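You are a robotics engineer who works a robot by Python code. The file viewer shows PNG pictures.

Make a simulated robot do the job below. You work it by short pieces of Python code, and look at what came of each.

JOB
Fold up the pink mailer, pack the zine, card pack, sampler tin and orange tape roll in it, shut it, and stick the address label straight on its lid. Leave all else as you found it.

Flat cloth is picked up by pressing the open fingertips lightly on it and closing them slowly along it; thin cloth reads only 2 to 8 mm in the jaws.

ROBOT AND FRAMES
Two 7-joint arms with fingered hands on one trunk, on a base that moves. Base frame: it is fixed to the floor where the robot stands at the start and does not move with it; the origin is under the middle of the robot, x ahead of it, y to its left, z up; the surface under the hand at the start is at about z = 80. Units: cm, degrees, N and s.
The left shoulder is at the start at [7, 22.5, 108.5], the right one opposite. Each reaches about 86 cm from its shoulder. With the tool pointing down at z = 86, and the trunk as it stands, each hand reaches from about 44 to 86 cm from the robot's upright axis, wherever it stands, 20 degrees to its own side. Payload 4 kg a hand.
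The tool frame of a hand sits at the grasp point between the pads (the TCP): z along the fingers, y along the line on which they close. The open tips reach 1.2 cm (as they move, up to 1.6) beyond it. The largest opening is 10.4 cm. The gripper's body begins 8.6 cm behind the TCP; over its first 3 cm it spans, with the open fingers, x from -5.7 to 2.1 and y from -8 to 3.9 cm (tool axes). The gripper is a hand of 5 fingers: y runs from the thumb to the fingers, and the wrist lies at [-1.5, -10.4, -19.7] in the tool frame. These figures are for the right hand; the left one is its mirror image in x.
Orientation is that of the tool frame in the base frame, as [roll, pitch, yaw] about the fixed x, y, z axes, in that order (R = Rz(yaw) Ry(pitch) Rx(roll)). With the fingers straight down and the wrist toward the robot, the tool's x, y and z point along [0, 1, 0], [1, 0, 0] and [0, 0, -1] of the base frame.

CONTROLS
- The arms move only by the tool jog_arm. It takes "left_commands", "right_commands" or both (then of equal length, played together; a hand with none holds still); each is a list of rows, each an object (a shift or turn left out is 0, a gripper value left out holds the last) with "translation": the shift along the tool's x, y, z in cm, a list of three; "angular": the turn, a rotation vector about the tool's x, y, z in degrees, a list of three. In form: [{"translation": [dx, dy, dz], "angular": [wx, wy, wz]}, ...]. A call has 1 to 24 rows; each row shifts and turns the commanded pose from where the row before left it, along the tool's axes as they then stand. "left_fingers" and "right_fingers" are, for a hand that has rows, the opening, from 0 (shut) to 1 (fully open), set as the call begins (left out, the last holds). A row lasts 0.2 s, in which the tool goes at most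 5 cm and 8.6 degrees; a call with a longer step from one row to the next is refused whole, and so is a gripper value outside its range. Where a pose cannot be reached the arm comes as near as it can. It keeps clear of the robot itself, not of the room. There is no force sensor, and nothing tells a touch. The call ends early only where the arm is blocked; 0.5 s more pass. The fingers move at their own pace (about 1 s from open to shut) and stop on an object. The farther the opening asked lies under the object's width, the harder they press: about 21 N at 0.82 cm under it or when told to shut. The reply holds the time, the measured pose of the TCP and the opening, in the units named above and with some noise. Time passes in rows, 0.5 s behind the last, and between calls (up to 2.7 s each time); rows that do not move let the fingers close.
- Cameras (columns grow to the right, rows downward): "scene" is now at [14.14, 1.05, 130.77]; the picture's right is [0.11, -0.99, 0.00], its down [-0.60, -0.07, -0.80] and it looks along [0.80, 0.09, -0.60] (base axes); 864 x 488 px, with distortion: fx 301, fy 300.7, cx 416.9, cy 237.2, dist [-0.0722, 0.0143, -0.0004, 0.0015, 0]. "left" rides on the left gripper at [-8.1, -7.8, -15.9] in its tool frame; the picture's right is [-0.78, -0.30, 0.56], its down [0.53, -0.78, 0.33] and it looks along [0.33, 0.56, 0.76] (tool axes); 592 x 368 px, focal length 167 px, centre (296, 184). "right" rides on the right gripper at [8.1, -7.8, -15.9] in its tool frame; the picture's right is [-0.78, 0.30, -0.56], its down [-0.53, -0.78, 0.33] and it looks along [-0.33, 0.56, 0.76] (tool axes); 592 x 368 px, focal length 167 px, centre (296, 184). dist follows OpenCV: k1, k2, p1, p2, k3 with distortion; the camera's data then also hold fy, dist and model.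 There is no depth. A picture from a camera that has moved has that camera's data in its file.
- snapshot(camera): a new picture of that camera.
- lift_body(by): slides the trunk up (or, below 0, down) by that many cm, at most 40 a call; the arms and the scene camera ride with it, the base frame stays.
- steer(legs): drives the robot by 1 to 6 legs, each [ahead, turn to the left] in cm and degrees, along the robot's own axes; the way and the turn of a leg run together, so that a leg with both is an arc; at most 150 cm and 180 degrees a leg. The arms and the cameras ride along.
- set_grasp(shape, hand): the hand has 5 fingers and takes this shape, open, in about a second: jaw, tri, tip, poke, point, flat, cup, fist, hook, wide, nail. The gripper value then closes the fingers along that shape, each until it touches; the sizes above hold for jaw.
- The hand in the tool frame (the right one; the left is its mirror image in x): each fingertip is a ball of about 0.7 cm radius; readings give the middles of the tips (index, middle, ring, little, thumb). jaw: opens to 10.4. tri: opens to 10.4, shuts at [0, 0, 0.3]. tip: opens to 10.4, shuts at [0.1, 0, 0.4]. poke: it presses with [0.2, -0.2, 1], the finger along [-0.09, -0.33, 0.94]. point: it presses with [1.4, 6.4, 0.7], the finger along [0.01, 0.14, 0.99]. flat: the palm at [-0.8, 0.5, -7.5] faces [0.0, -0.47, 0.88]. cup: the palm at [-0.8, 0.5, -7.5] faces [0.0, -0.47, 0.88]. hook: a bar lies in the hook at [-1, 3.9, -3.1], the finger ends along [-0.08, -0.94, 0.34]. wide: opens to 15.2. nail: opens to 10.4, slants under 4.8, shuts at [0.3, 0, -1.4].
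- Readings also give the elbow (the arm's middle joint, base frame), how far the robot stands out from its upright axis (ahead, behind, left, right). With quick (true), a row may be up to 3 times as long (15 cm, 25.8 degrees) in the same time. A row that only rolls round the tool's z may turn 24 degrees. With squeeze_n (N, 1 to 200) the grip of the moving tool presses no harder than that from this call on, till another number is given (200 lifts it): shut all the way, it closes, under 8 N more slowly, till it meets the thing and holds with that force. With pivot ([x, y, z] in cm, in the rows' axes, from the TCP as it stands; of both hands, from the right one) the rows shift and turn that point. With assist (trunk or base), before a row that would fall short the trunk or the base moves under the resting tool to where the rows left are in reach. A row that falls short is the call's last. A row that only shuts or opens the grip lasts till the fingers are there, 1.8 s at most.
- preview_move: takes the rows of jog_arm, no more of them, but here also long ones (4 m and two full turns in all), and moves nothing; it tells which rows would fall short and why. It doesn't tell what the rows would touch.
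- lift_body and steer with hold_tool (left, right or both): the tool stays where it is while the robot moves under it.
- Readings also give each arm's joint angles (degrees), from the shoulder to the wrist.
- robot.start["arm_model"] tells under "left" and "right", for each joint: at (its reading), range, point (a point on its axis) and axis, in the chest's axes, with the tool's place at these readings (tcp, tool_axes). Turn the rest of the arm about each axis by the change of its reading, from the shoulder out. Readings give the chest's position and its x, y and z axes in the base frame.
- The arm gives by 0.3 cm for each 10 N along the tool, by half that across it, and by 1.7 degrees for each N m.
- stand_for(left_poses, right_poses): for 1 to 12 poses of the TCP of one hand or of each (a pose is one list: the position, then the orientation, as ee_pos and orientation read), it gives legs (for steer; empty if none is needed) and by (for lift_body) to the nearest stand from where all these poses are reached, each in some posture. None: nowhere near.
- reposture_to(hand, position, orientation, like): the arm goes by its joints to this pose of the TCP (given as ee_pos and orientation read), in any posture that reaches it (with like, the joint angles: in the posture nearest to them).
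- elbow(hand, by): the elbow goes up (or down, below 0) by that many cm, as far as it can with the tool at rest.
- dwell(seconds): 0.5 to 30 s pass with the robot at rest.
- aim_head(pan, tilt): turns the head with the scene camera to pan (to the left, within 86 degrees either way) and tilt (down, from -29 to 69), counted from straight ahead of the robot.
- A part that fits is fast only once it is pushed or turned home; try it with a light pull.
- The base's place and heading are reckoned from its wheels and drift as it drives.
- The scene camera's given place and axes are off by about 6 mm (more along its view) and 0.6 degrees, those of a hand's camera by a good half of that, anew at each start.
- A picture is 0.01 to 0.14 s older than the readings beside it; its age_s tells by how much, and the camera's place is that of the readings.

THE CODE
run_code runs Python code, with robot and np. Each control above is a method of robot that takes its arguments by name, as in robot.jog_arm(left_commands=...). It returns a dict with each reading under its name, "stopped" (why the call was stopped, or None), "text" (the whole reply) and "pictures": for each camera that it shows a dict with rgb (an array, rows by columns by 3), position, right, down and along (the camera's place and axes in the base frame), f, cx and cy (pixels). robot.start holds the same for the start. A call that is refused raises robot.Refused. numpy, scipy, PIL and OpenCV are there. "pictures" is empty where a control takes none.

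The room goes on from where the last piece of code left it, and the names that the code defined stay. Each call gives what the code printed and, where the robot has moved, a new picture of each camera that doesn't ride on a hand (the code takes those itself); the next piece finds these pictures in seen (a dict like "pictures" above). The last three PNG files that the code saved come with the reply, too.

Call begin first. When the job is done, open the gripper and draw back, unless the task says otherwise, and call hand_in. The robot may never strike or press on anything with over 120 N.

Request:
begin()

```text
The code runs in /workdir/runs/start0.
time: 0.0
left_ee_pos: [44.35, 42.03, 103.67]
left_orientation: [179.9, 0.0, 90.0]
left_width: 10.36
left_shape: jaw
left_fingertips: [[-0.6, 5.76, 0.31], [1.06, 5.85, 0.41], [2.73, 6.0, -0.04], [4.22, 5.7, -1.86], [-0.04, -5.88, 0.18]]
left_joint angles: [30.4, 87.1, 0.6, 116.3, 84.7, -85.8, 26.4]
left_elbow: [9.61, 55.25, 108.49]
right_ee_pos: [60.99, -2.0, 101.01]
right_orientation: [180.0, 0.0, 89.9]
right_width: 10.36
right_shape: jaw
right_fingertips: [[0.54, 5.72, 0.31], [-1.09, 5.91, 0.45], [-2.83, 5.91, 0.03], [-4.32, 5.65, -1.84], [-0.03, -6.0, 0.16]]
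right_joint angles: [98.0, 18.8, -79.2, 87.5, -117.3, 89.4, -113.8]
right_elbow: [38.3, -31.34, 113.49]
trunk travel left (down, up): [-58.0, 36.0]
robot x, y, heading: [-0.03, -0.05, -0.1]
stands out: [68.6, 27.0, 62.1, 38.2]
chest position: [-0.05, 0.12, 108.47]
chest axes: [[1.0, 0.0, -0.0002], [0.0, 1.0, -0.0002], [0.0002, 0.0002, 1.0]]
head pan, tilt: [6.4, 36.8]
at 0 s; pictures: scene
```

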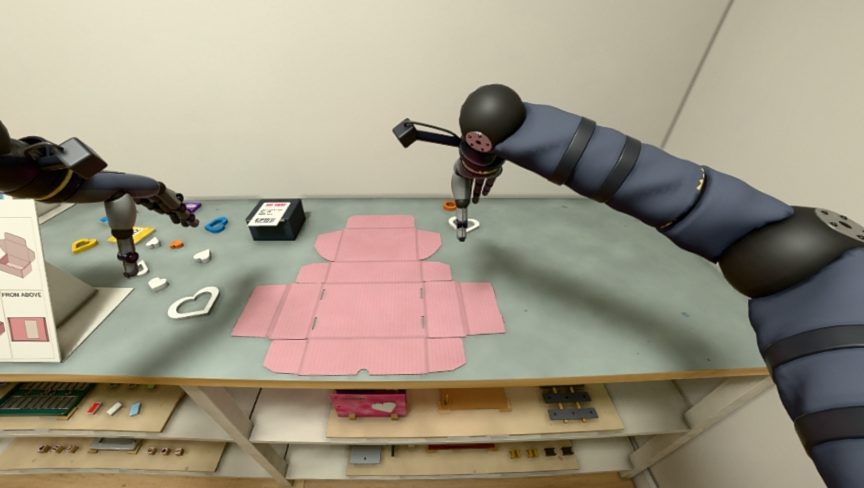

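```python
from PIL import Image
import cv2, json
print(robot.start.keys())
print(robot.start['text'] if 'text' in robot.start else '')
print(json.dumps(robot.start['arm_model'],default=str))
def save(p,name,scale=2,crop=None):
    im=Image.fromarray(p['rgb'] if isinstance(p,dict) else p)
    if crop: im=im.crop(crop)
    im=im.resize((int(im.width*scale),int(im.height*scale)),Image.LANCZOS)
    im.save(name)
r=robot.snapshot(camera='left'); pl=r['pictures']['left']; save(pl,'l.png')
r=robot.snapshot(camera='right'); pr=r['pictures']['right']; save(pr,'r.png')
r=robot.snapshot(camera='scene'); ps=r['pictures']['scene']; save(ps,'s.png')
print({k:v for k,v in ps.items() if k!='rgb'})
print({k:v for k,v in pl.items() if k!='rgb'})
print(r['text'])
```

```text
dict_keys(['stopped', 'text', 'time', 'left_ee_pos', 'left_orientation', 'left_width', 'left_shape', 'left_fingertips', 'left_joint angles', 'left_elbow', 'right_ee_pos', 'right_orientation', 'right_width', 'right_shape', 'right_fingertips', 'right_joint angles', 'right_elbow', 'trunk travel left (down, up)', 'robot x, y, heading', 'stands out', 'chest position', 'chest axes', 'head pan, tilt', 'pictures', 'arm_model'])
time: 0.0
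left_ee_pos: [44.35, 42.03, 103.67]
left_orientation: [179.9, 0.0, 90.0]
left_width: 10.36
left_shape: jaw
left_fingertips: [[-0.6, 5.76, 0.31], [1.06, 5.85, 0.41], [2.73, 6.0, -0.04], [4.22, 5.7, -1.86], [-0.04, -5.88, 0.18]]
left_joint angles: [30.4, 87.1, 0.6, 116.3, 84.7, -85.8, 26.4]
left_elbow: [9.61, 55.25, 108.49]
right_ee_pos: [60.99, -2.0, 101.01]
right_orientation: [180.0, 0.0, 89.9]
right_width: 10.36
right_shape: jaw
right_fingertips: [[0.54, 5.72, 0.31], [-1.09, 5.91, 0.45], [-2.83, 5.91, 0.03], [-4.32, 5.65, -1.84], [-0.03, -6.0, 0.16]]
right_joint angles: [98.0, 18.8, -79.2, 87.5, -117.3, 89.4, -113.8]
right_elbow: [38.3, -31.34, 113.49]
trunk travel left (down, up): [-58.0, 36.0]
robot x, y, heading: [-0.03, -0.05, -0.1]
stands out: [68.6, 27.0, 62.1, 38.2]
chest position: [-0.05, 0.12, 108.47]
chest axes: [[1.0, 0.0, -0.0002], [0.0, 1.0, -0.0002], [0.0002, 0.0002, 1.0]]
head pan, tilt: [6.4, 36.8]
{"left": {"at": [30.36, 87.07, 0.57, 116.35, 84.68, -85.85, 26.36], "range": [[-66.0, 170.0], [-23.0, 147.0], [-147.0, 147.0], [2.0, 144.0], [-164.0, 164.0], [-115.0, 115.0], [-172.0, 172.0]], "point": [[6.98, 15.48, 0.01], [6.98, 22.48, 0.01], [7.24, 32.37, -0.42], [9.55, 55.44, -0.41], [17.87, 52.84, 4.73], [33.83, 43.5, 14.85], [37.14, 43.5, 10.46]], "axis": [[0.0, -1.0, -0.0002], [0.8628, -0.0001, 0.5055], [-0.0258, -0.9987, 0.0439], [0.5134, -0.0509, -0.8566], [-0.7572, 0.4429, -0.4801], [-0.3545, -0.896, -0.2675], [-0.602, -0.0002, 0.7985]], "slides": [false, false, false, false, false, false, false], "tcp": [44.28, 42.01, -4.87], "tool_axes": [[-0.0001, 1.0, 0.0002], [1.0, 0.0001, 0.0003], [0.0003, 0.0002, -1.0]]}, "right": {"at": [97.96, 18.85, -79.24, 87.45, -117.31, 89.37, -113.84], "range": [[-66.0, 170.0], [-23.0, 147.0], [-147.0, 147.0], [2.0, 144.0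], [-164.0, 164.0], [-115.0, 115.0], [-172.0, 172.0]], "point": [[6.98, -15.52, 0.01], [6.98, -22.52, 0.0], [16.26, -25.72, 1.3], [38.49, -31.32, 4.79], [43.61, -22.98, 7.36], [50.56, -3.7, 12.31], [53.87, -3.7, 7.91]], "axis": [[0.0, -1.0, -0.0002], [0.1387, 0.0002, -0.9903], [0.9372, -0.3231, 0.1312], [-0.196, -0.1768, 0.9645], [0.3298, 0.9144, 0.2347], [-0.7306, 0.4046, -0.55], [0.6014, 0.0001, -0.7989]], "slides": [false, false, false, false, false, false, false], "tcp": [60.99, -2.2, -7.42], "tool_axes": [[0.0003, 1.0, 0.0004], [1.0, -0.0003, -0.0005], [-0.0005, 0.0004, -1.0]]}}
{'position': array([ 14.14,   1.05, 130.77]), 'right': array([ 1.122e-01, -9.937e-01,  2.000e-04]), 'down': array([-0.5956, -0.0673, -0.8004]), 'along': array([ 0.7954,  0.0897, -0.5994]), 'f': 301.0, 'cx': 416.9, 'cy': 237.2, 'fy': 300.7, 'dist': array([-0.0722,  0.0143, -0.0004,  0.0015,  0.    ]), 'model': 'radial', 'age_s': 0.063}
{'position': array([ 36.55,  34.06, 119.62]), 'right': array([-0.296 , -0.7765, -0.5562]), 'down': array([-0.7769,  0.5346, -0.3328]), 'along': array([ 0.5557,  0.3336, -0.7615]), 'f': 167.0, 'cx': 296.0, 'cy': 184.0, 'age_s': 0.067}
taken
at 0 s; pictures: l.png, r.png, s.png
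```

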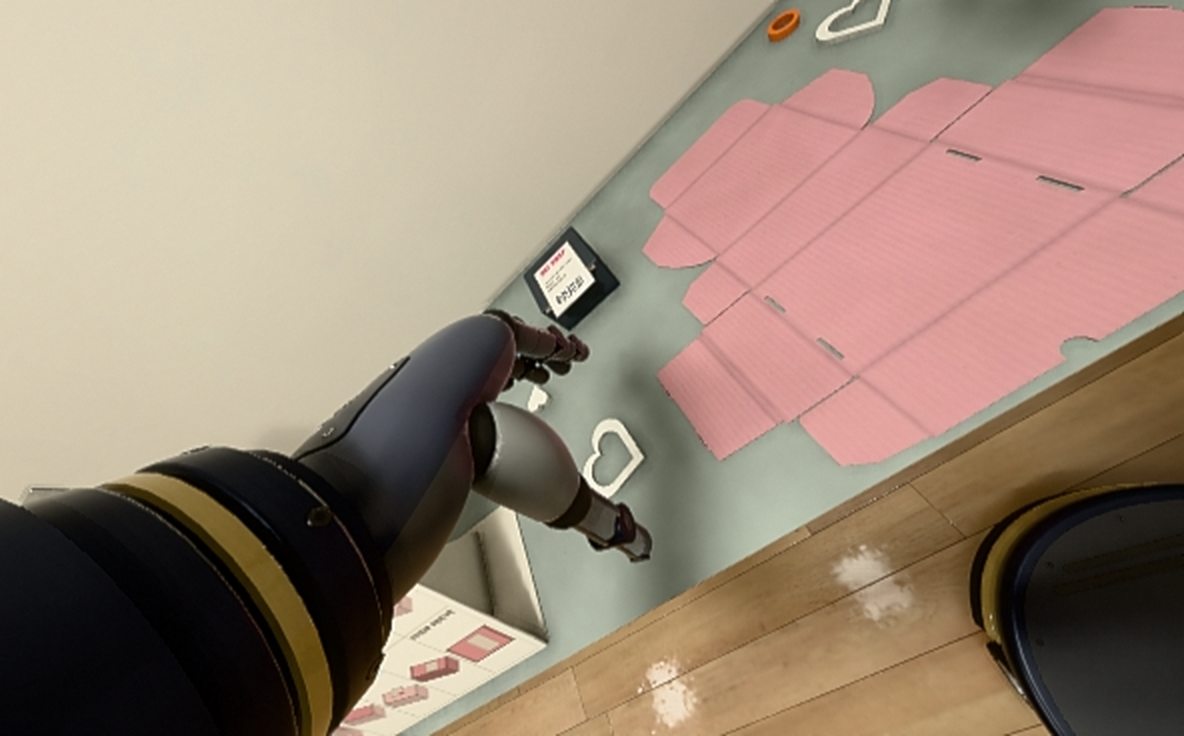

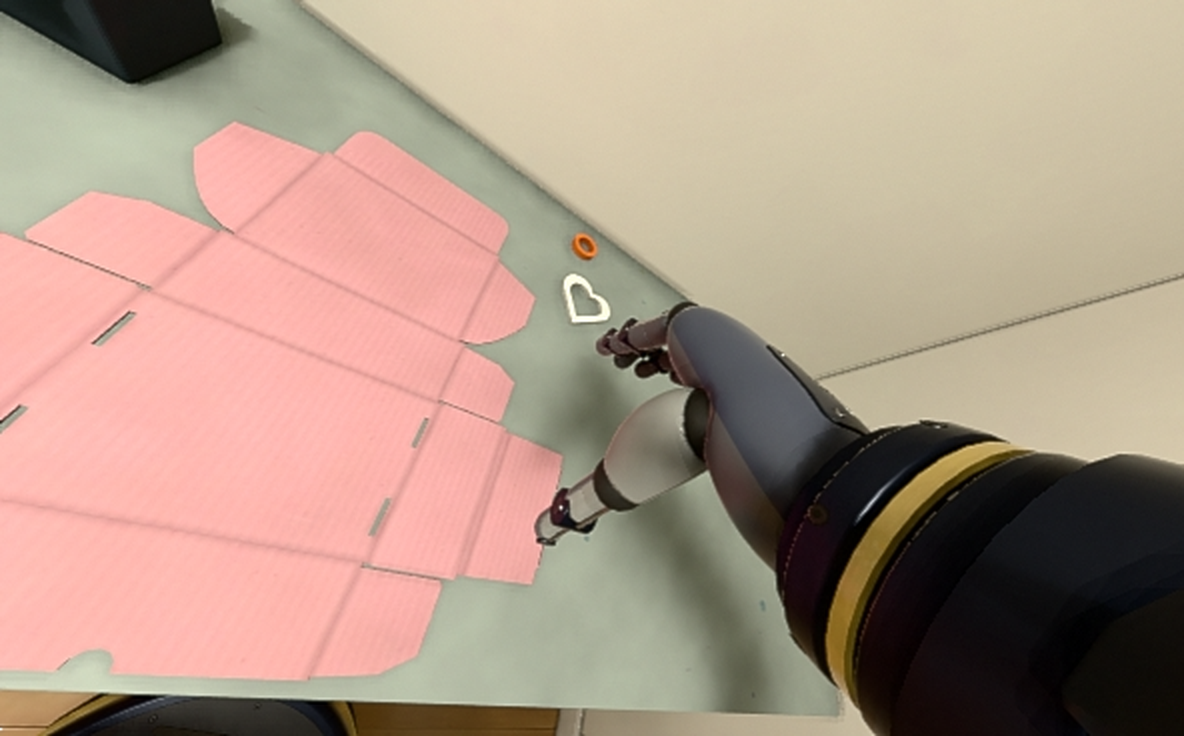

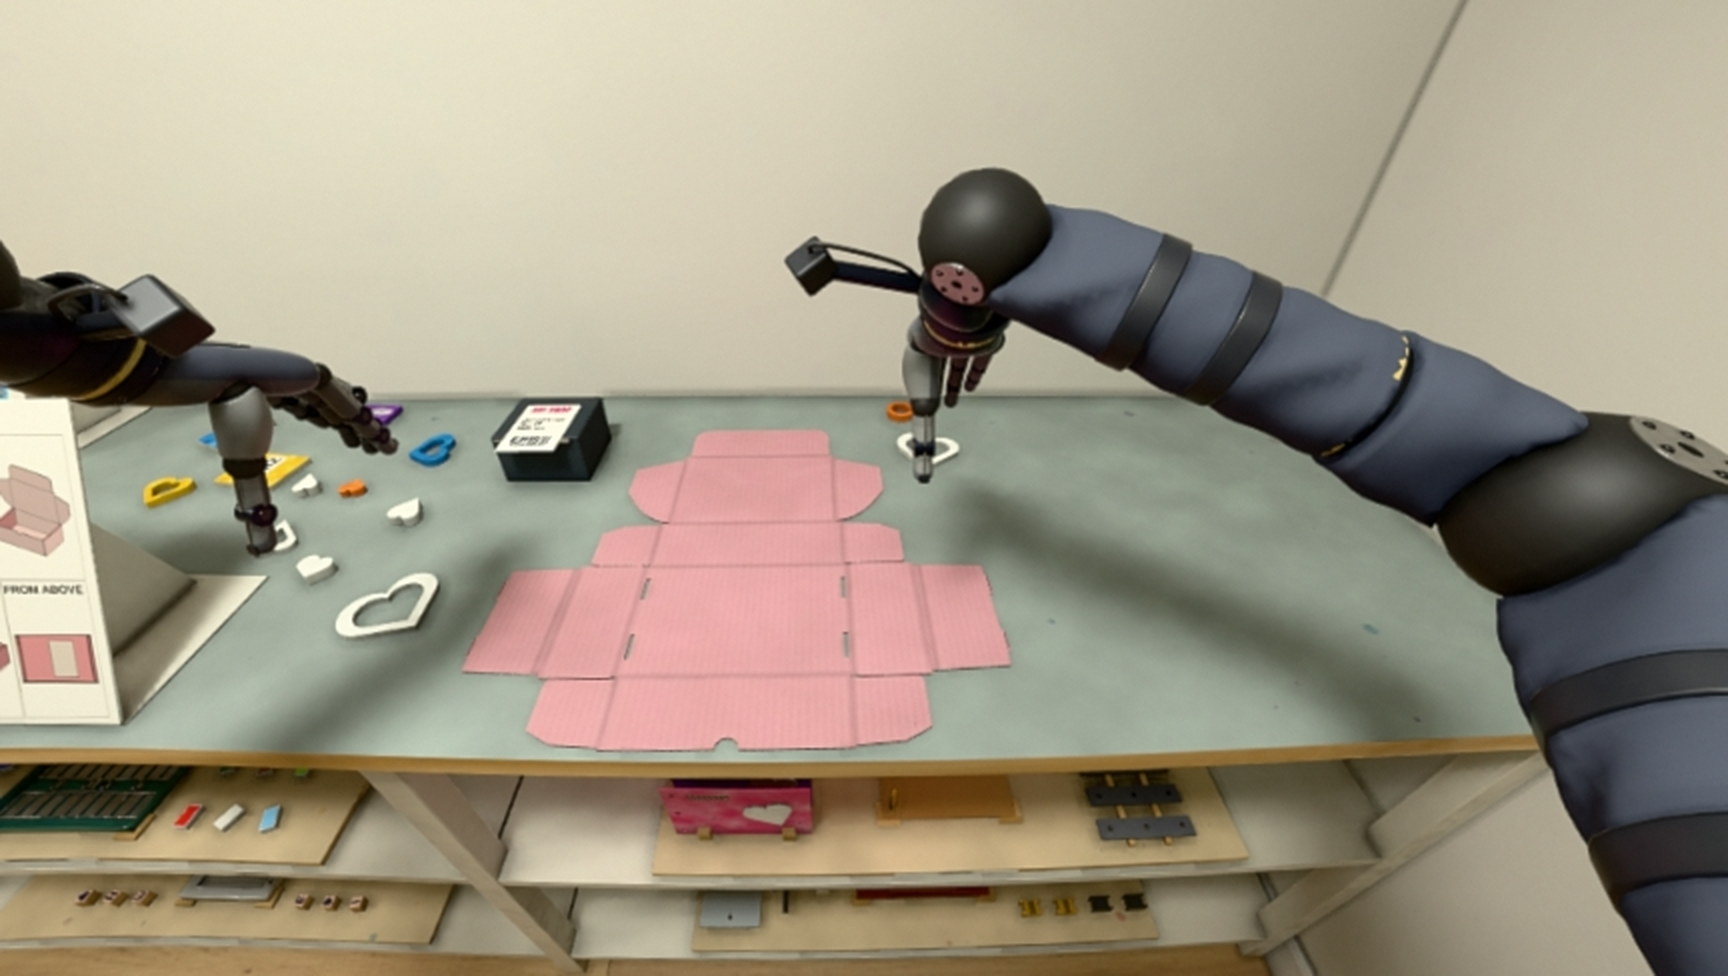

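```python
from scipy.spatial.transform import Rotation as Rot
def snap(cam='scene'):
    return robot.snapshot(camera=cam)['pictures'][cam]
r=robot.aim_head(pan=50,tilt=35)
print(r['text'])
p1=snap(); save(p1,'a.png',2)
r=robot.aim_head(pan=80,tilt=30)
p2=snap(); save(p2,'b.png',2)
r=robot.aim_head(pan=-40,tilt=35)
p3=snap(); save(p3,'c.png',2)
```

```text
time: 1.5
left_ee_pos: [44.35, 42.03, 103.67]
left_orientation: [179.9, 0.0, 90.0]
left_width: 10.36
left_shape: jaw
left_fingertips: [[-0.6, 5.76, 0.31], [1.06, 5.85, 0.41], [2.73, 6.0, -0.04], [4.22, 5.7, -1.86], [-0.04, -5.88, 0.18]]
left_joint angles: [30.4, 87.1, 0.6, 116.3, 84.7, -85.8, 26.4]
left_elbow: [9.61, 55.25, 108.49]
right_ee_pos: [60.98, -2.0, 101.01]
right_orientation: [180.0, 0.0, 89.9]
right_width: 10.36
right_shape: jaw
right_fingertips: [[0.54, 5.72, 0.31], [-1.09, 5.91, 0.45], [-2.83, 5.91, 0.03], [-4.32, 5.65, -1.84], [-0.03, -6.0, 0.16]]
right_joint angles: [98.0, 18.8, -79.2, 87.5, -117.3, 89.4, -113.8]
right_elbow: [38.3, -31.34, 113.49]
trunk travel left (down, up): [-58.0, 36.0]
robot x, y, heading: [-0.03, -0.05, -0.1]
stands out: [68.6, 27.0, 62.1, 38.2]
chest position: [-0.05, 0.12, 108.47]
chest axes: [[1.0, 0.0, -0.0001], [0.0, 1.0, -0.0002], [0.0001, 0.0002, 1.0]]
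head pan, tilt: [49.9, 35.0]
at 5 s; pictures: scene, a.png, b.png, c.png
```

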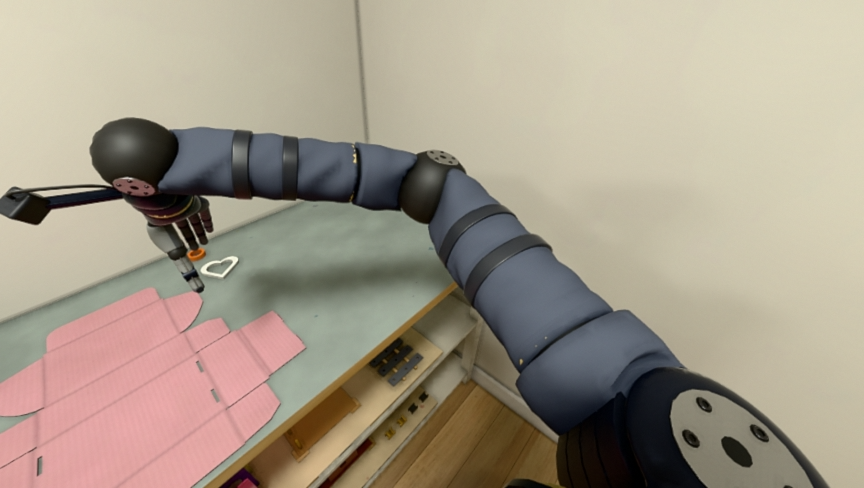

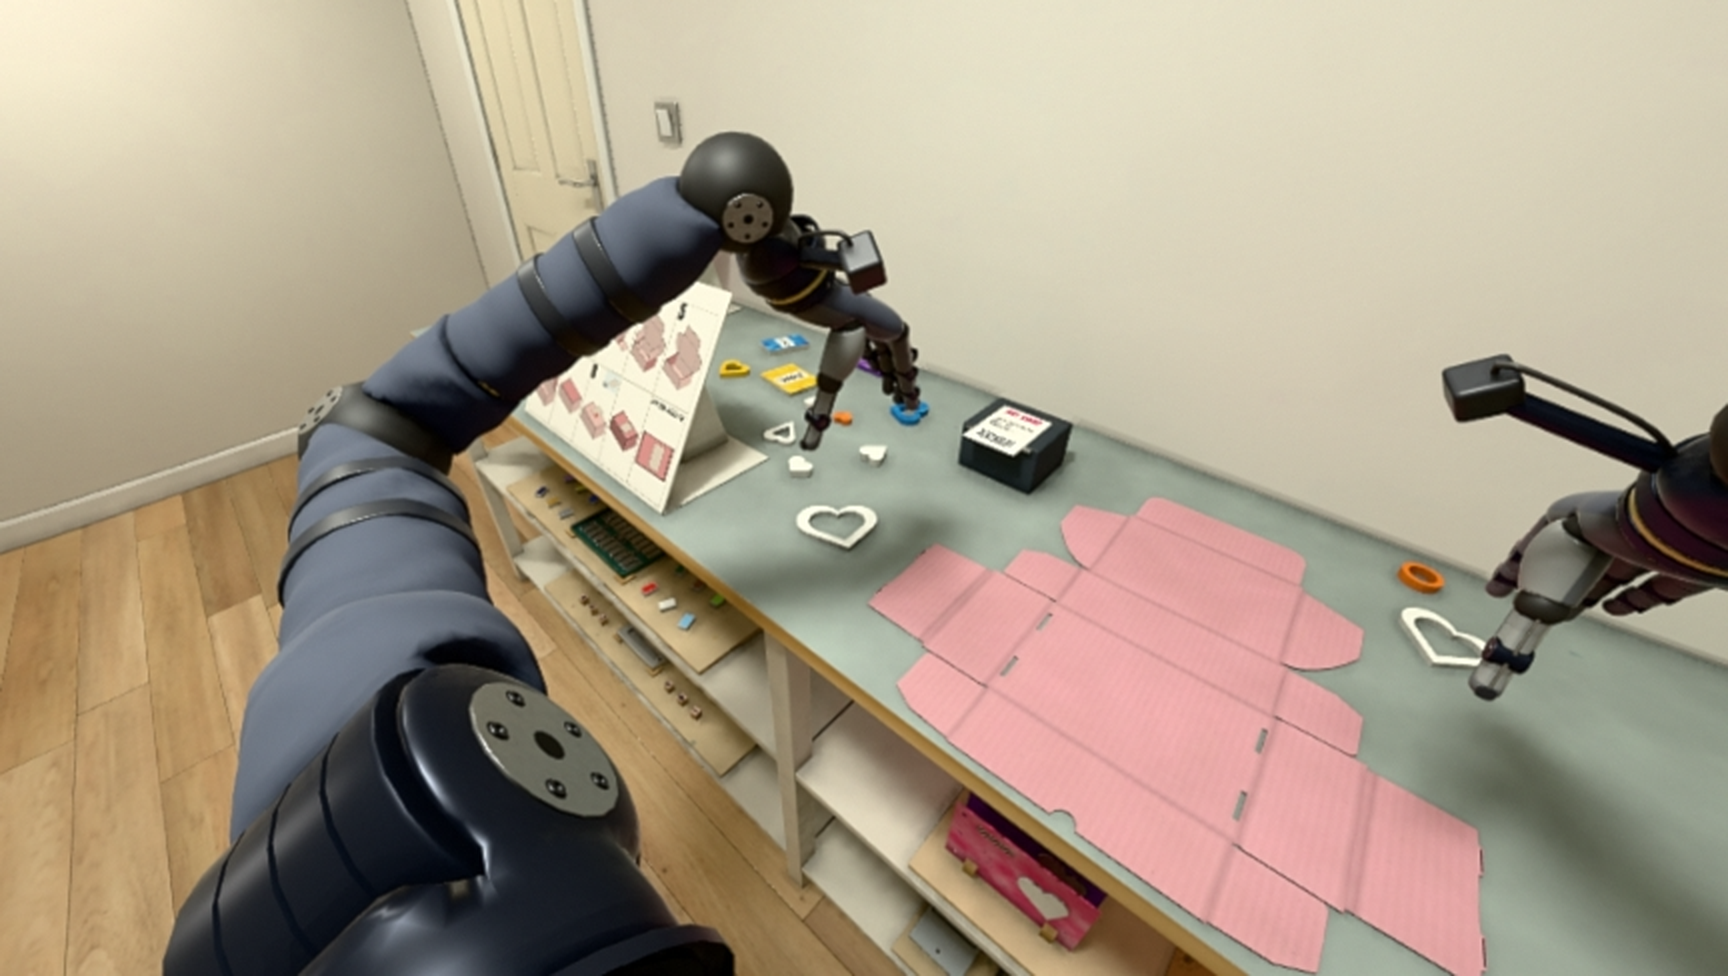

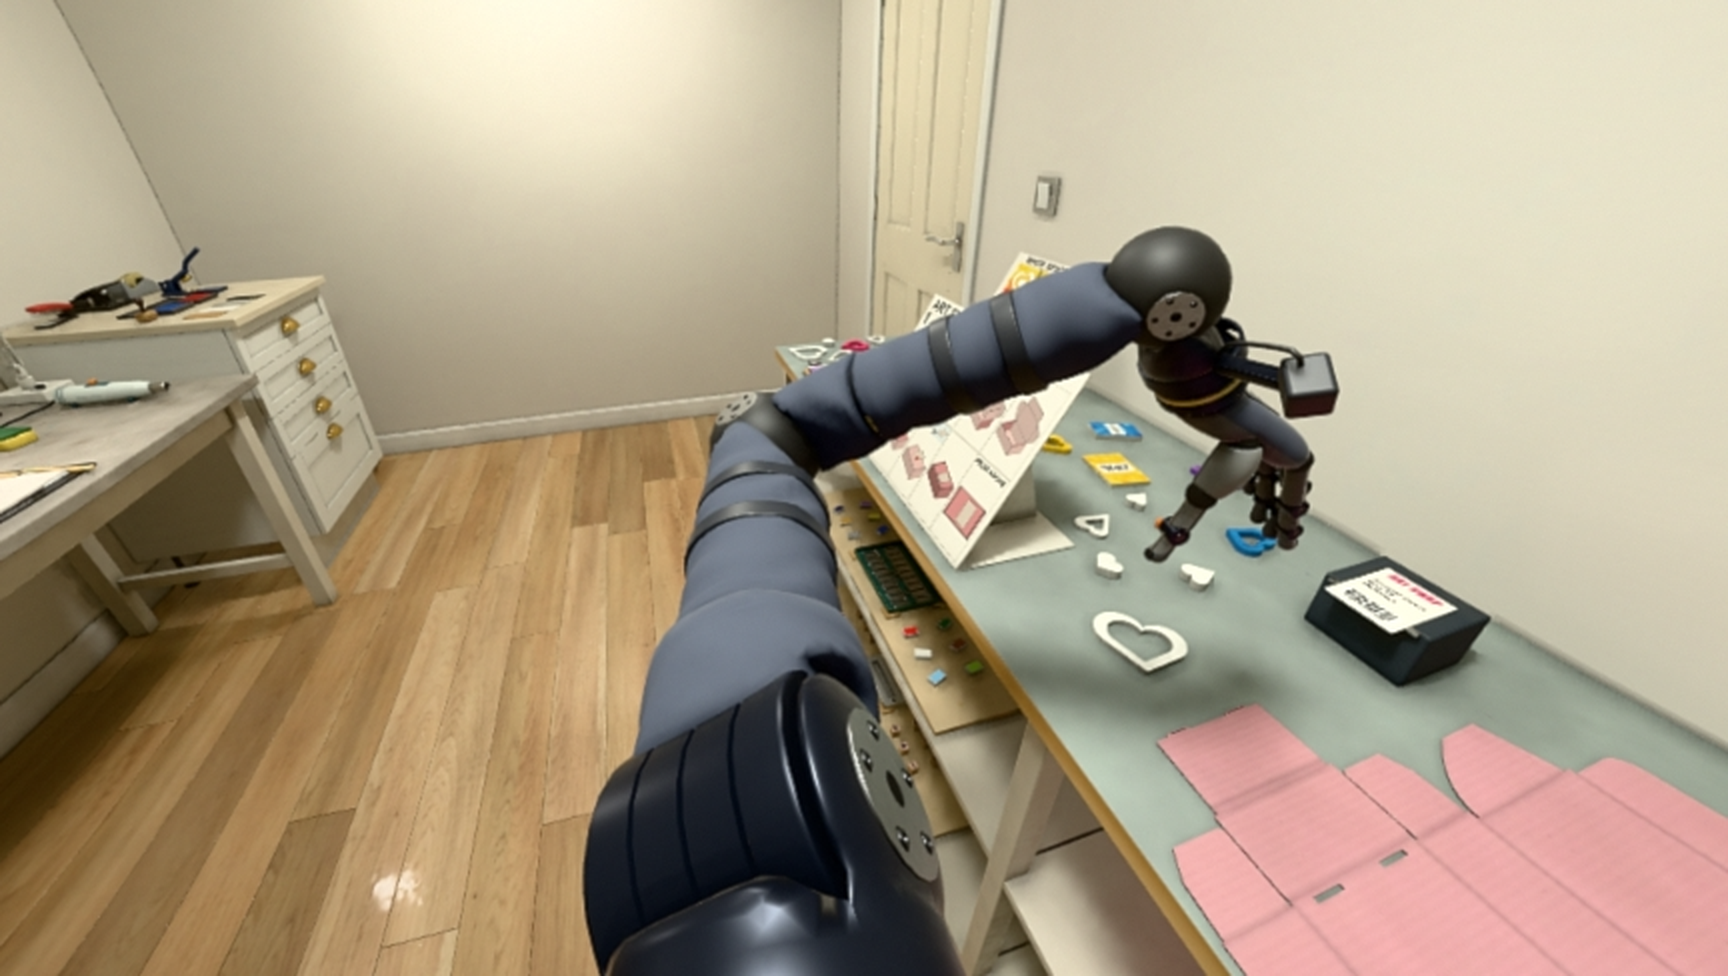

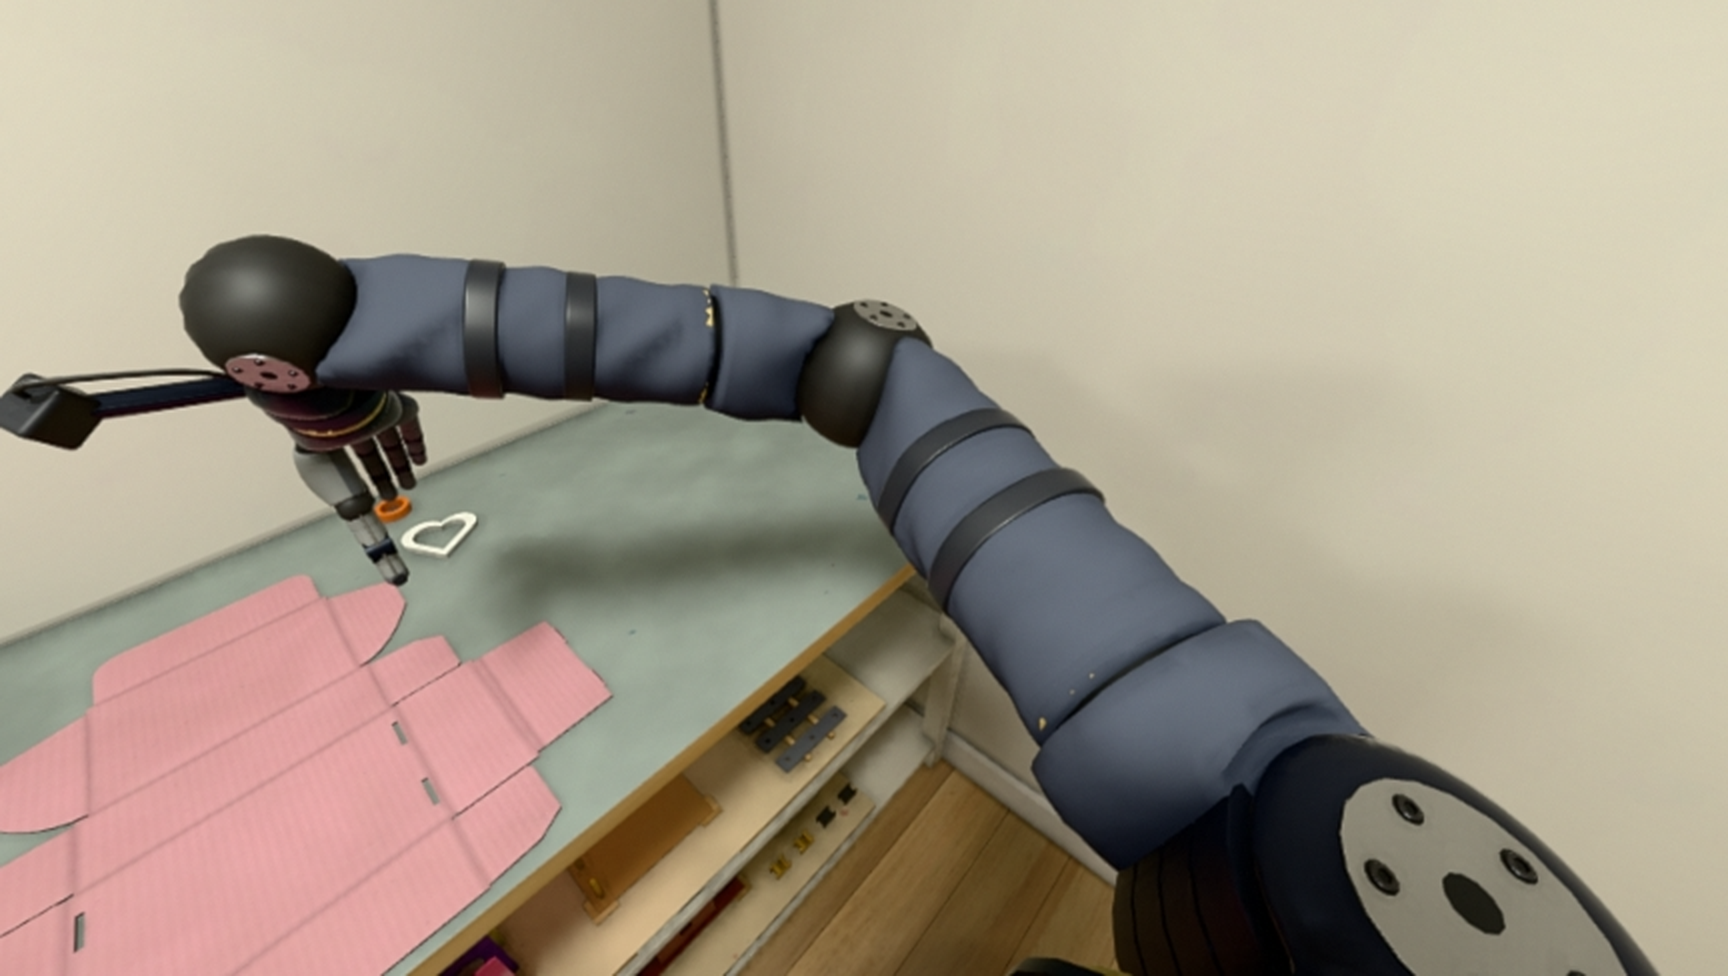

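```python
import time
np.set_printoptions(precision=2,suppress=True,linewidth=160)
def ray(p,u,v):
    if 'dist' in p and p['dist'] is not None:
        K=np.array([[p['f'],0,p['cx']],[0,p.get('fy',p['f']),p['cy']],[0,0,1.]])
        x,y=cv2.undistortPointsIter(np.array([[[u,v]]],float),K,np.array(p['dist'],float),None,None,(3,50,1e-9))[0,0]
    else:
        x,y=(u-p['cx'])/p['f'],(v-p['cy'])/p['f']
    d=x*np.array(p['right'])+y*np.array(p['down'])+np.array(p['along'])
    return np.array(p['position'],float),d/np.linalg.norm(d)
def onz(p,u,v,z=80):
    o,d=ray(p,u,v); return o+d*(z-o[2])/d[2]
def proj(p,P):
    P=np.atleast_2d(np.array(P,float))-p['position']
    x=P@p['right'];y=P@p['down'];z=P@p['along']
    x=x/z;y=y/z
    if 'dist' in p:
        k1,k2,p1,p2,k3=p['dist']; r2=x*x+y*y
        f=1+k1*r2+k2*r2*r2+k3*r2**3
        x,y=x*f+2*p1*x*y+p2*(r2+2*x*x),y*f+p1*(r2+2*y*y)+2*p2*x*y
    return np.stack([p['cx']+p['f']*x,p['cy']+p.get('fy',p['f'])*y],-1)
def tri(obs):
    A=np.zeros((3,3));b=np.zeros(3)
    for p,u,v in obs:
        o,d=ray(p,u,v);M=np.eye(3)-np.outer(d,d);A+=M;b+=M@o
    X=np.linalg.solve(A,b)
    res=[np.linalg.norm(np.cross(X-ray(p,u,v)[0],ray(p,u,v)[1])) for p,u,v in obs]
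    return X,np.array(res)
def ortho(p,xr,yr,z=80,s=12,grid=5):
    # top view: up = +x, left=+y
    xs=np.arange(xr[1],xr[0],-1/s); ys=np.arange(yr[1],yr[0],-1/s)
    X,Y=np.meshgrid(xs,ys,indexing='ij')
    P=np.stack([X.ravel(),Y.ravel(),np.full(X.size,z)],-1)
    uv=proj(p,P).reshape(X.shape+(2,)).astype(np.float32)
    back=((P-p['position'])@p['along']).reshape(X.shape)<=0
    uv[back]=-100
    im=cv2.remap(p['rgb'],uv[...,0],uv[...,1],cv2.INTER_CUBIC)
    im=np.ascontiguousarray(im)
    if grid:
        for x in np.arange(np.ceil(xr[0]/grid)*grid,xr[1],grid):
            r=int(round((xr[1]-x)*s))
            cv2.putText(im,'%g'%x,(2,r-2),0,0.4,(0,0,255),1)
            for y in np.arange(np.ceil(yr[0]/grid)*grid,yr[1],grid):
                c=int(round((yr[1]-y)*s)); cv2.drawMarker(im,(c,r),(0,0,255),cv2.MARKER_CROSS,5,1)
        for y in np.arange(np.ceil(yr[0]/grid)*grid,yr[1],grid):
            c=int(round((yr[1]-y)*s)); cv2.putText(im,'%g'%y,(c-6,12),0,0.4,(0,0,255),1)
    return im
def S(im,name): Image.fromarray(im).save(name)
S(ortho(ps,(35,110),(-35,80),80,12),'a.png')
S(ortho(pr,(35,110),(-35,45),80,12),'b.png')
S(ortho(pl,(35,110),(-35,80),80,12),'c.png')
```

```text
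at 5 s; pictures: a.png, b.png, c.png
```

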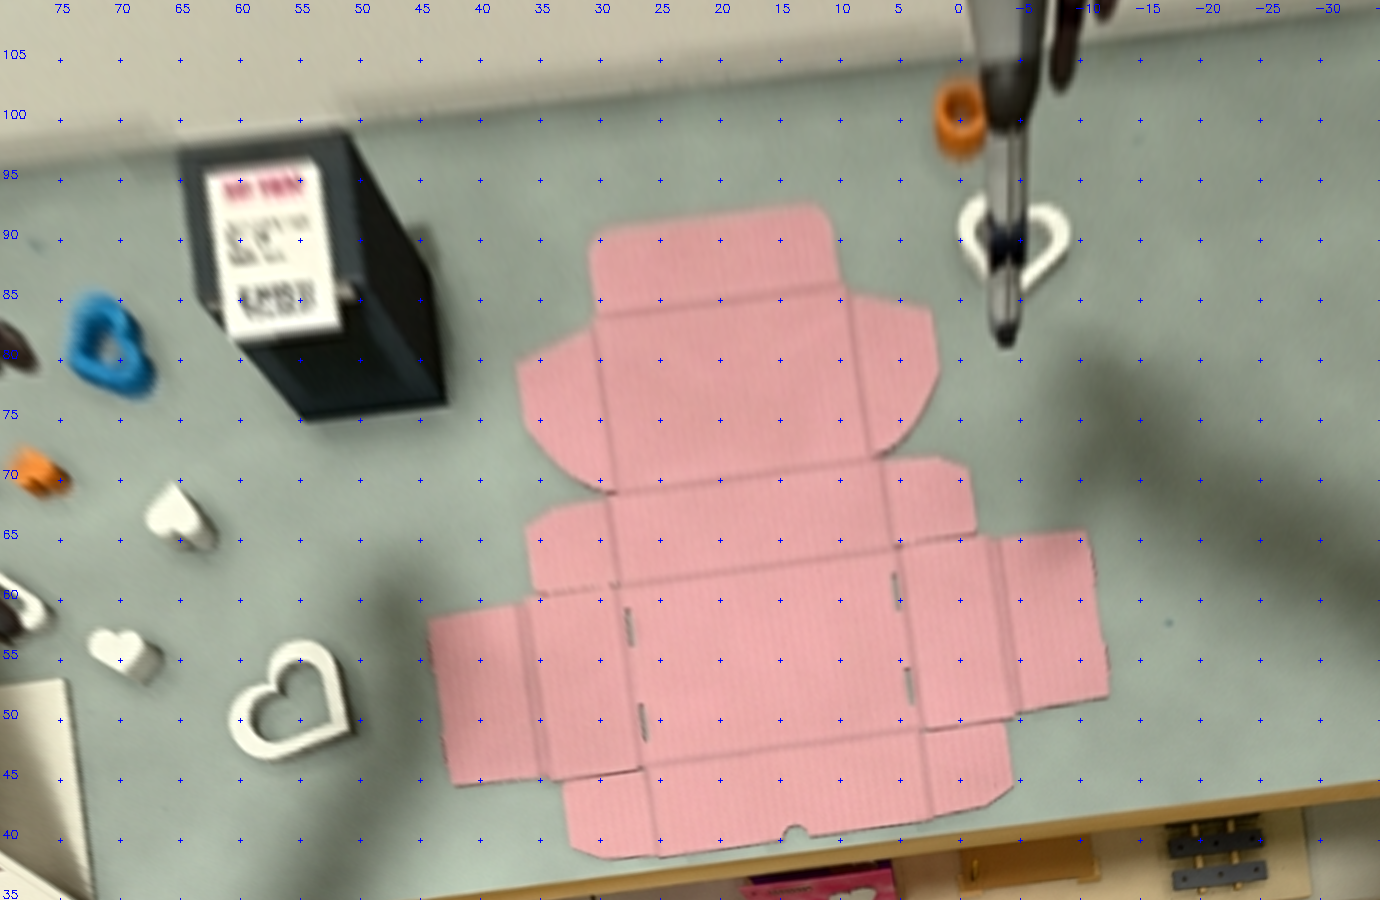

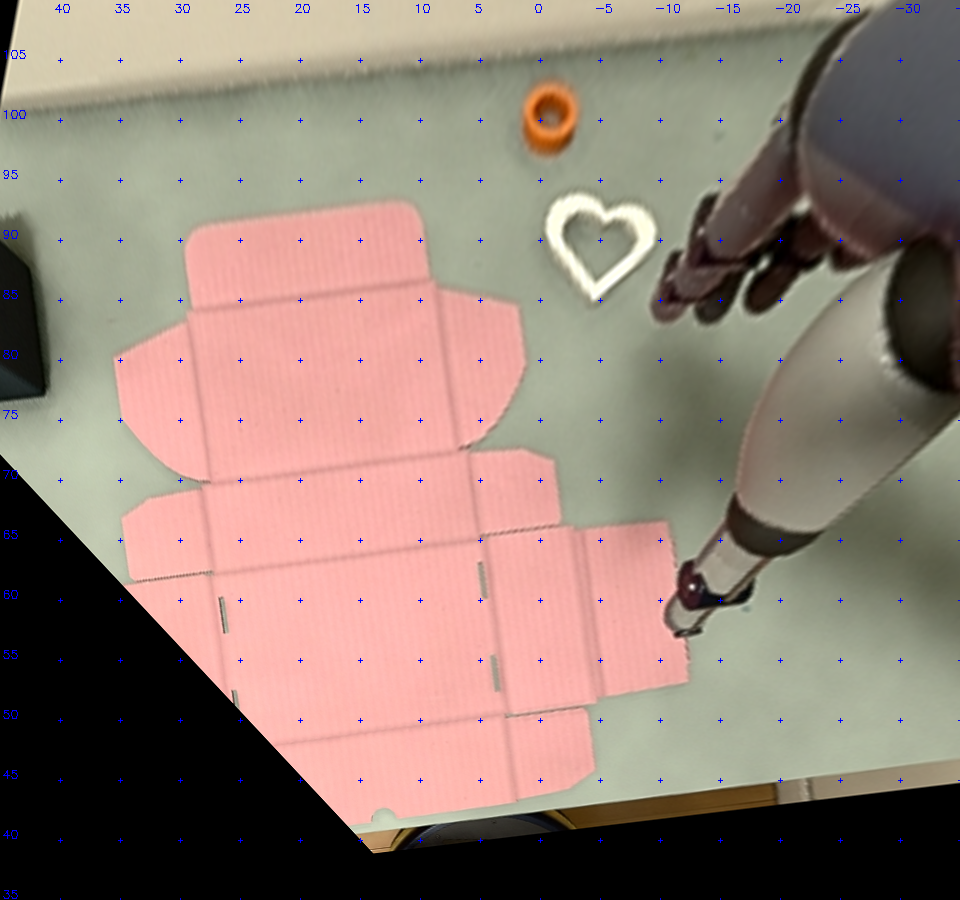

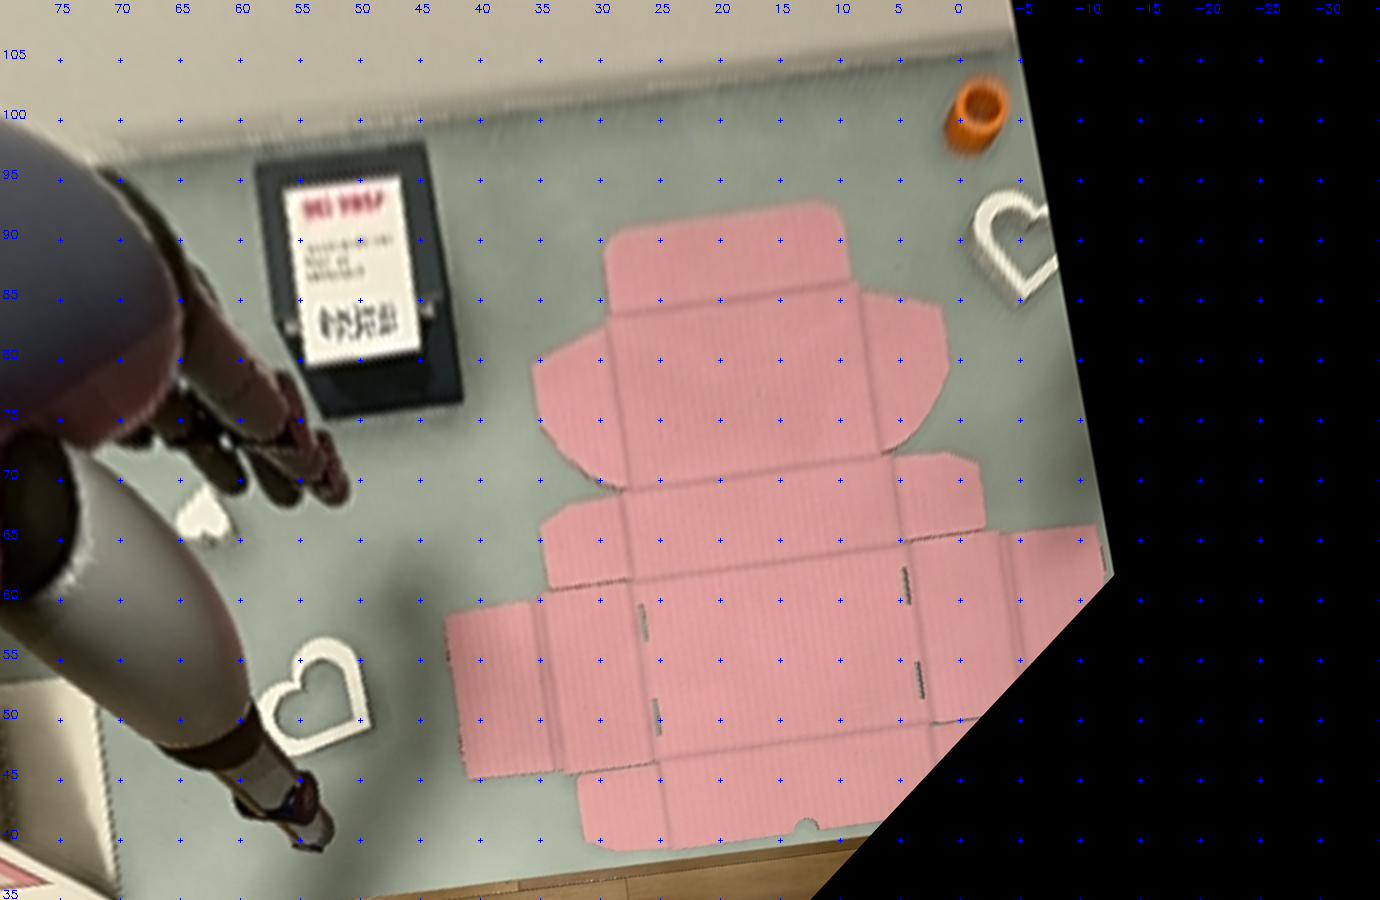

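```python
ST={}
def upd(r):
    for k,v in r.items():
        if k not in('pictures','text'): ST[k]=v
    return r
upd(r)
def eul(o): return Rot.from_euler('xyz',o,degrees=True).as_matrix()
def toeul(R): return Rot.from_matrix(R).as_euler('xyz',degrees=True)
def pose(h): return np.array(ST[h+'_ee_pos'],float),eul(ST[h+'_orientation'])
def rv(axis,deg):
    a=np.array(axis,float); return Rot.from_rotvec(a/np.linalg.norm(a)*np.radians(deg)).as_matrix()
Rx=lambda d:rv([1,0,0],d); Ry=lambda d:rv([0,1,0],d); Rz=lambda d:rv([0,0,1],d)
RD=np.array([[0,1,0],[1,0,0],[0,0,-1.]])
def show(h=None):
    for hh in ([h] if h else ['left','right']):
        print(hh,np.array(ST[hh+'_ee_pos']),np.array(ST[hh+'_orientation']),'w',ST[hh+'_width'],ST[hh+'_shape'],'q',np.array(ST[hh+'_joint angles']),'elb',np.array(ST[hh+'_elbow']))
    if ST.get('stopped'): print('STOPPED',ST['stopped'])
for (u,v) in [(665,512),(766,458)]:
    print(onz(p1,u/2,v/2))
for (u,v) in [(958,568),(1073,546),(1115,468),(1115,430),(845,440),(780,347)]:
    print(onz(p2,u/2,v/2))
print(tri([(p1,731/2,293/2),(ps,70/2,398/2)]))
print(robot.preview_move(left_commands=[{'translation':[0,0,-10]}])['text'])
```

```text
[34.46 70.8  80.  ]
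[52.7  72.89 80.  ]
[34.64 69.91 80.  ]
[52.8  71.61 80.  ]
[72.2  91.52 80.  ]
[ 81.26 105.77  80.  ]
[ 26.88 110.71  80.  ]
[ 20.18 169.71  80.  ]
(array([ 46.1 ,  67.23, 108.84]), array([0.23, 0.23]))
every row is in reach
left fingertips at the last pose, as now bent (base frame): [[50.1, 41.4, 113.3], [50.2, 43.1, 113.2], [50.3, 44.8, 113.6], [50.0, 46.3, 115.5], [38.4, 42.0, 113.4]]
at 5 s; pictures: scene
```

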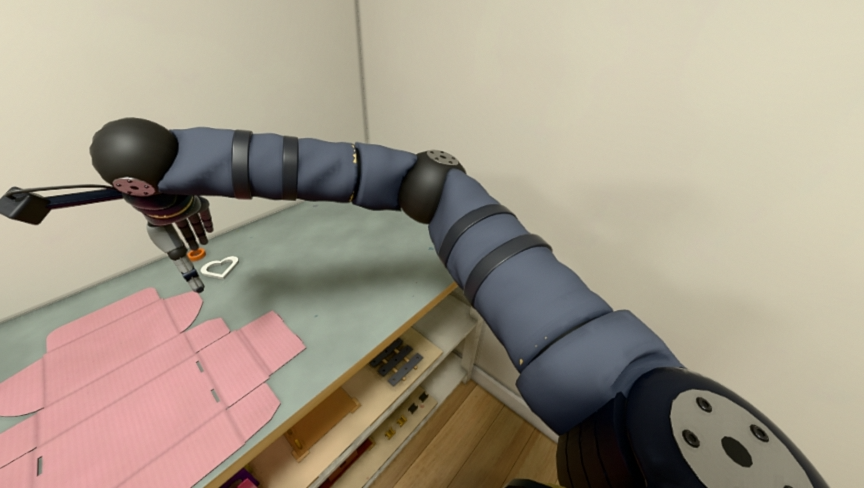

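```python
from scipy.optimize import least_squares
AM=robot.start['arm_model']
def chest():
    return np.array(ST['chest position'],float),np.array(ST['chest axes'],float).T
def fk_local(h,q):
    m=AM[h]; R=np.eye(3); t=np.zeros(3); pts=[]
    for i in range(7):
        a=np.array(m['axis'][i]); p=np.array(m['point'][i])
        pts.append(R@p+t)
        Ri=rv(a,q[i]-m['at'][i])
        t=t+R@(p-Ri@p); R=R@Ri
    return R@np.array(m['tcp'])+t,R@np.array(m['tool_axes']).T,np.array(pts)
def fk(h,q,ch=None):
    c,C=ch or chest(); p,R,pts=fk_local(h,q)
    return c+C@p,C@R,pts@C.T+c
def ik(h,p,R,q0=None,ch=None,w=0.003):
    m=AM[h]; rg=np.array(m['range']); q0=np.array(ST[h+'_joint angles'] if q0 is None else q0,float)
    q0=np.clip(q0,rg[:,0]+3.1,rg[:,1]-3.1)
    def f(q):
        pp,RR,_=fk(h,q,ch)
        return np.r_[pp-p,Rot.from_matrix(RR@R.T).as_rotvec()*30,w*(q-q0)]
    s=least_squares(f,q0,bounds=(rg[:,0]+3,rg[:,1]-3),max_nfev=60)
    return s.x,np.linalg.norm(s.fun[:6])
for h in('left','right'):
    print(fk(h,ST[h+'_joint angles'])[:2],pose(h))
def rows_between(p0,R0,p1,R1,v=4.0,w=7.0,n=None):
    dr=Rot.from_matrix(R0.T@R1).as_rotvec()
    if n is None: n=max(1,int(np.ceil(max(np.linalg.norm(p1-p0)/v,np.degrees(np.linalg.norm(dr))/w)-1e-6)))
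    return [(p0+(p1-p0)*(i+1)/n,R0@Rot.from_rotvec(dr*(i+1)/n).as_matrix()) for i in range(n)]
def torows(p0,R0,path):
    rows=[]
    for p,R in path:
        rows.append({'translation':[float(x) for x in R0.T@(p-p0)],'angular':[float(x) for x in np.degrees(Rot.from_matrix(R0.T@R).as_rotvec())]})
        p0,R0=p,R
    return rows
def prev(h,wps):
    p,R=pose(h)
    r=robot.preview_move(**{h+'_commands':torows(p,R,wps)})
    return r['text']
# camera frames in tool
CAM={'left':(np.array([-8.1,-7.8,-15.9]),np.array([[-0.78,-0.30,0.56],[0.53,-0.78,0.33],[0.33,0.56,0.76]]).T),
     'right':(np.array([8.1,-7.8,-15.9]),np.array([[-0.78,0.30,-0.56],[-0.53,-0.78,0.33],[-0.33,0.56,0.76]]).T)}
def orthon(M):
    U,_,V=np.linalg.svd(M); return U@V
def campose(h,c,target,roll=0):
    a=np.array(target,float)-c; a/=np.linalg.norm(a)
    r=np.cross(a,[0,0,1.]); r/=np.linalg.norm(r); d=np.cross(a,r)
    Rc=np.stack([r,d,a],1)@Rz(roll)
    R=Rc@orthon(CAM[h][1]).T
    return np.array(c)-R@CAM[h][0],R
for roll in range(-180,180,30):
    p,R=campose('left',np.array([10,78,116.]),[36,100,95],roll)
    q,e=ik('left',p,R); print(roll,p,toeul(R),q,round(e,2))
```

```text
(array([ 44.25,  42.15, 103.65]), array([[-0.,  1.,  0.],
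       [ 1.,  0., -0.],
       [-0.,  0., -1.]])) (array([ 44.35,  42.03, 103.67]), array([[ 0.,  1.,  0.],
       [ 1., -0., -0.],
       [-0.,  0., -1.]]))
(array([ 60.9 ,  -2.02, 101.1 ]), array([[-0.,  1.,  0.],
       [ 1.,  0.,  0.],
       [ 0.,  0., -1.]])) (array([ 60.98,  -2.  , 101.01]), array([[ 0.,  1.,  0.],
       [ 1., -0., -0.],
       [ 0.,  0., -1.]]))
-180 [ 23.72  89.91 108.99] [-96.96 -16.27 -13.78] [  54.65  121.56  -58.1    76.46   86.01  -50.6  -129.33] 0.01
-150 [ 24.74  88.41 108.68] [-85.25   6.4  -30.82] [  7.22 140.18 -71.5   88.51  14.48  -1.05 -44.09] 0.0
-120 [ 25.15  86.93 107.64] [-79.78  31.33 -45.02] [ 20.36 136.49 -76.66  94.1  -18.12 -14.59 -50.95] 0.01
-90 [ 24.84  85.88 106.15] [-82.33  56.72 -62.85] [ 29.41  44.96  85.54  92.07  21.83 -80.46  78.89] 0.0
-60 [ 23.88  85.54 104.61] [-126.33   77.14 -120.24] [ 16.3   49.64  92.93  82.87  40.21 -79.54  48.15] 0.0
-30 [ 22.53  86.   103.42] [159.24  64.08 152.17] [  6.64  57.98  98.61  68.15  51.62 -83.03  15.26] 0.0
0 [ 21.16  87.14 102.92] [151.59  39.03 130.02] [  6.77  70.23 102.73  49.46  47.86 -90.48 -19.76] 0.01
30 [ 20.14  88.65 103.23] [155.22  13.78 115.66] [ 48.27  85.12  80.15  26.65  21.78 -93.66 -56.69] 0.01
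60 [ 19.73  90.12 104.26] [164.86  -9.81  99.99] [ 29.77  99.34  13.4    8.07  96.88 -83.21 -80.12] 0.51
90 [ 20.04  91.17 105.75] [-177.41  -29.11   77.95] [  16.46  101.58   14.46   12.11   98.27  -82.59 -100.41] 0.11
120 [ 21.    91.51 107.3 ] [-148.83  -38.71   45.71] [  57.04  103.4   -28.31   39.31   88.39  -78.8  -108.45] 0.01
150 [ 22.35  91.05 108.48] [-117.9   -33.35   11.19] [  59.07  112.76  -47.85   59.69   91.08  -66.31 -119.27] 0.01
at 5 s; pictures: none, as the robot has not moved
```

```python
CMD={h:pose(h) for h in('left','right')}
def sync(h=None):
    for hh in ([h] if h else ['left','right']): CMD[hh]=pose(hh)
def expand(h,wps,v,w):
    p,R=CMD[h]; path=[]
    for wp in wps:
        p1=np.array(wp[0],float) if wp[0] is not None else p
        R1=wp[1] if len(wp)>1 and wp[1] is not None else R
        n=wp[2] if len(wp)>2 else None
        path+=rows_between(p,R,p1,R1,v,w,n); p,R=p1,R1
    return path
def play(paths,fingers={},verbose=True,**kw):
    n=max(len(x) for x in paths.values())
    paths={h:x+[x[-1]]*(n-len(x)) for h,x in paths.items()}
    i=0; r=None
    while i<n:
        args={}
        for h,x in paths.items():
            seg=x[i:i+24]
            args[h+'_commands']=torows(*CMD[h],seg)
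            if i==0 and fingers.get(h) is not None: args[h+'_fingers']=float(fingers[h])
        r=upd(robot.jog_arm(**args,**kw))
        for h,x in paths.items(): CMD[h]=x[i:i+24][-1]
        if r['stopped']:
            print('STOPPED:',r['stopped']); 
            for h in paths: sync(h)
            break
        i+=24
    if verbose:
        for h,x in paths.items():
            p,R=pose(h); e=p-x[-1][0]; ea=np.degrees(Rot.from_matrix(R@x[-1][1].T).as_rotvec())
            print(h,'at',p,toeul(R).round(1),'err',e,ea.round(1),'w',ST[h+'_width'])
    return r
def mv(h,wps,v=4.0,w=7.0,f=None,**kw):
    return play({h:expand(h,wps,v,w)},{h:f},**kw)
def mv2(lw,rw,v=4.0,w=7.0,fl=None,fr=None,**kw):
    return play({'left':expand('left',lw,v,w),'right':expand('right',rw,v,w)},{'left':fl,'right':fr},**kw)
p,R=campose('left',np.array([8,78,117.]),[36,97,95],0)
wps=[(np.array([28,55,110.]),RD@Rz(-10)),(np.array([19,72,108.]),R),(p,R)]
print(prev('left',wps))
r=mv('left',wps); print(r['text'])
c1=snap('left'); save(c1,'a.png',2.5)
```

```text
every row is in reach
left fingertips at the last pose, as now bent (base frame): [[23.5, 89.6, 105.8], [22.9, 90.7, 104.7], [21.9, 92.0, 103.9], [19.8, 93.1, 104.2], [16.5, 81.3, 101.4]]
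left at [ 19.89  85.75 103.42] [153.5  39.  125.3] err [ 0.09  0.02 -0.16] [-0.   0.1  0.2] w 10.36
time: 9.8
left_ee_pos: [19.89, 85.75, 103.42]
left_orientation: [153.5, 39.0, 125.3]
left_width: 10.36
left_shape: jaw
left_fingertips: [[-0.6, 5.76, 0.31], [1.06, 5.85, 0.41], [2.73, 6.0, -0.04], [4.22, 5.7, -1.86], [-0.04, -5.88, 0.18]]
left_joint angles: [102.4, 116.0, -74.4, 43.0, 126.9, -67.2, -22.4]
left_elbow: [-5.42, 52.84, 106.25]
right_ee_pos: [60.95, -2.04, 101.03]
right_orientation: [180.0, 0.0, 89.9]
right_width: 10.36
right_shape: jaw
right_fingertips: [[0.54, 5.72, 0.31], [-1.09, 5.91, 0.45], [-2.83, 5.91, 0.03], [-4.32, 5.65, -1.84], [-0.03, -6.0, 0.16]]
right_joint angles: [98.1, 18.7, -79.1, 87.2, -117.2, 89.5, -114.0]
right_elbow: [38.45, -31.17, 113.12]
left joints allow a turn about the tool's z of: [20.0, -100.0]
trunk travel left (down, up): [-58.0, 36.0]
robot x, y, heading: [-0.03, -0.05, -0.1]
stands out: [68.6, 27.0, 94.0, 38.2]
chest position: [0.02, -0.03, 108.38]
chest axes: [[1.0, 0.0, 0.0005], [0.0, 1.0, 0.0004], [-0.0005, -0.0004, 1.0]]
head pan, tilt: [-40.0, 35.1]
at 10 s; pictures: scene, a.png
```

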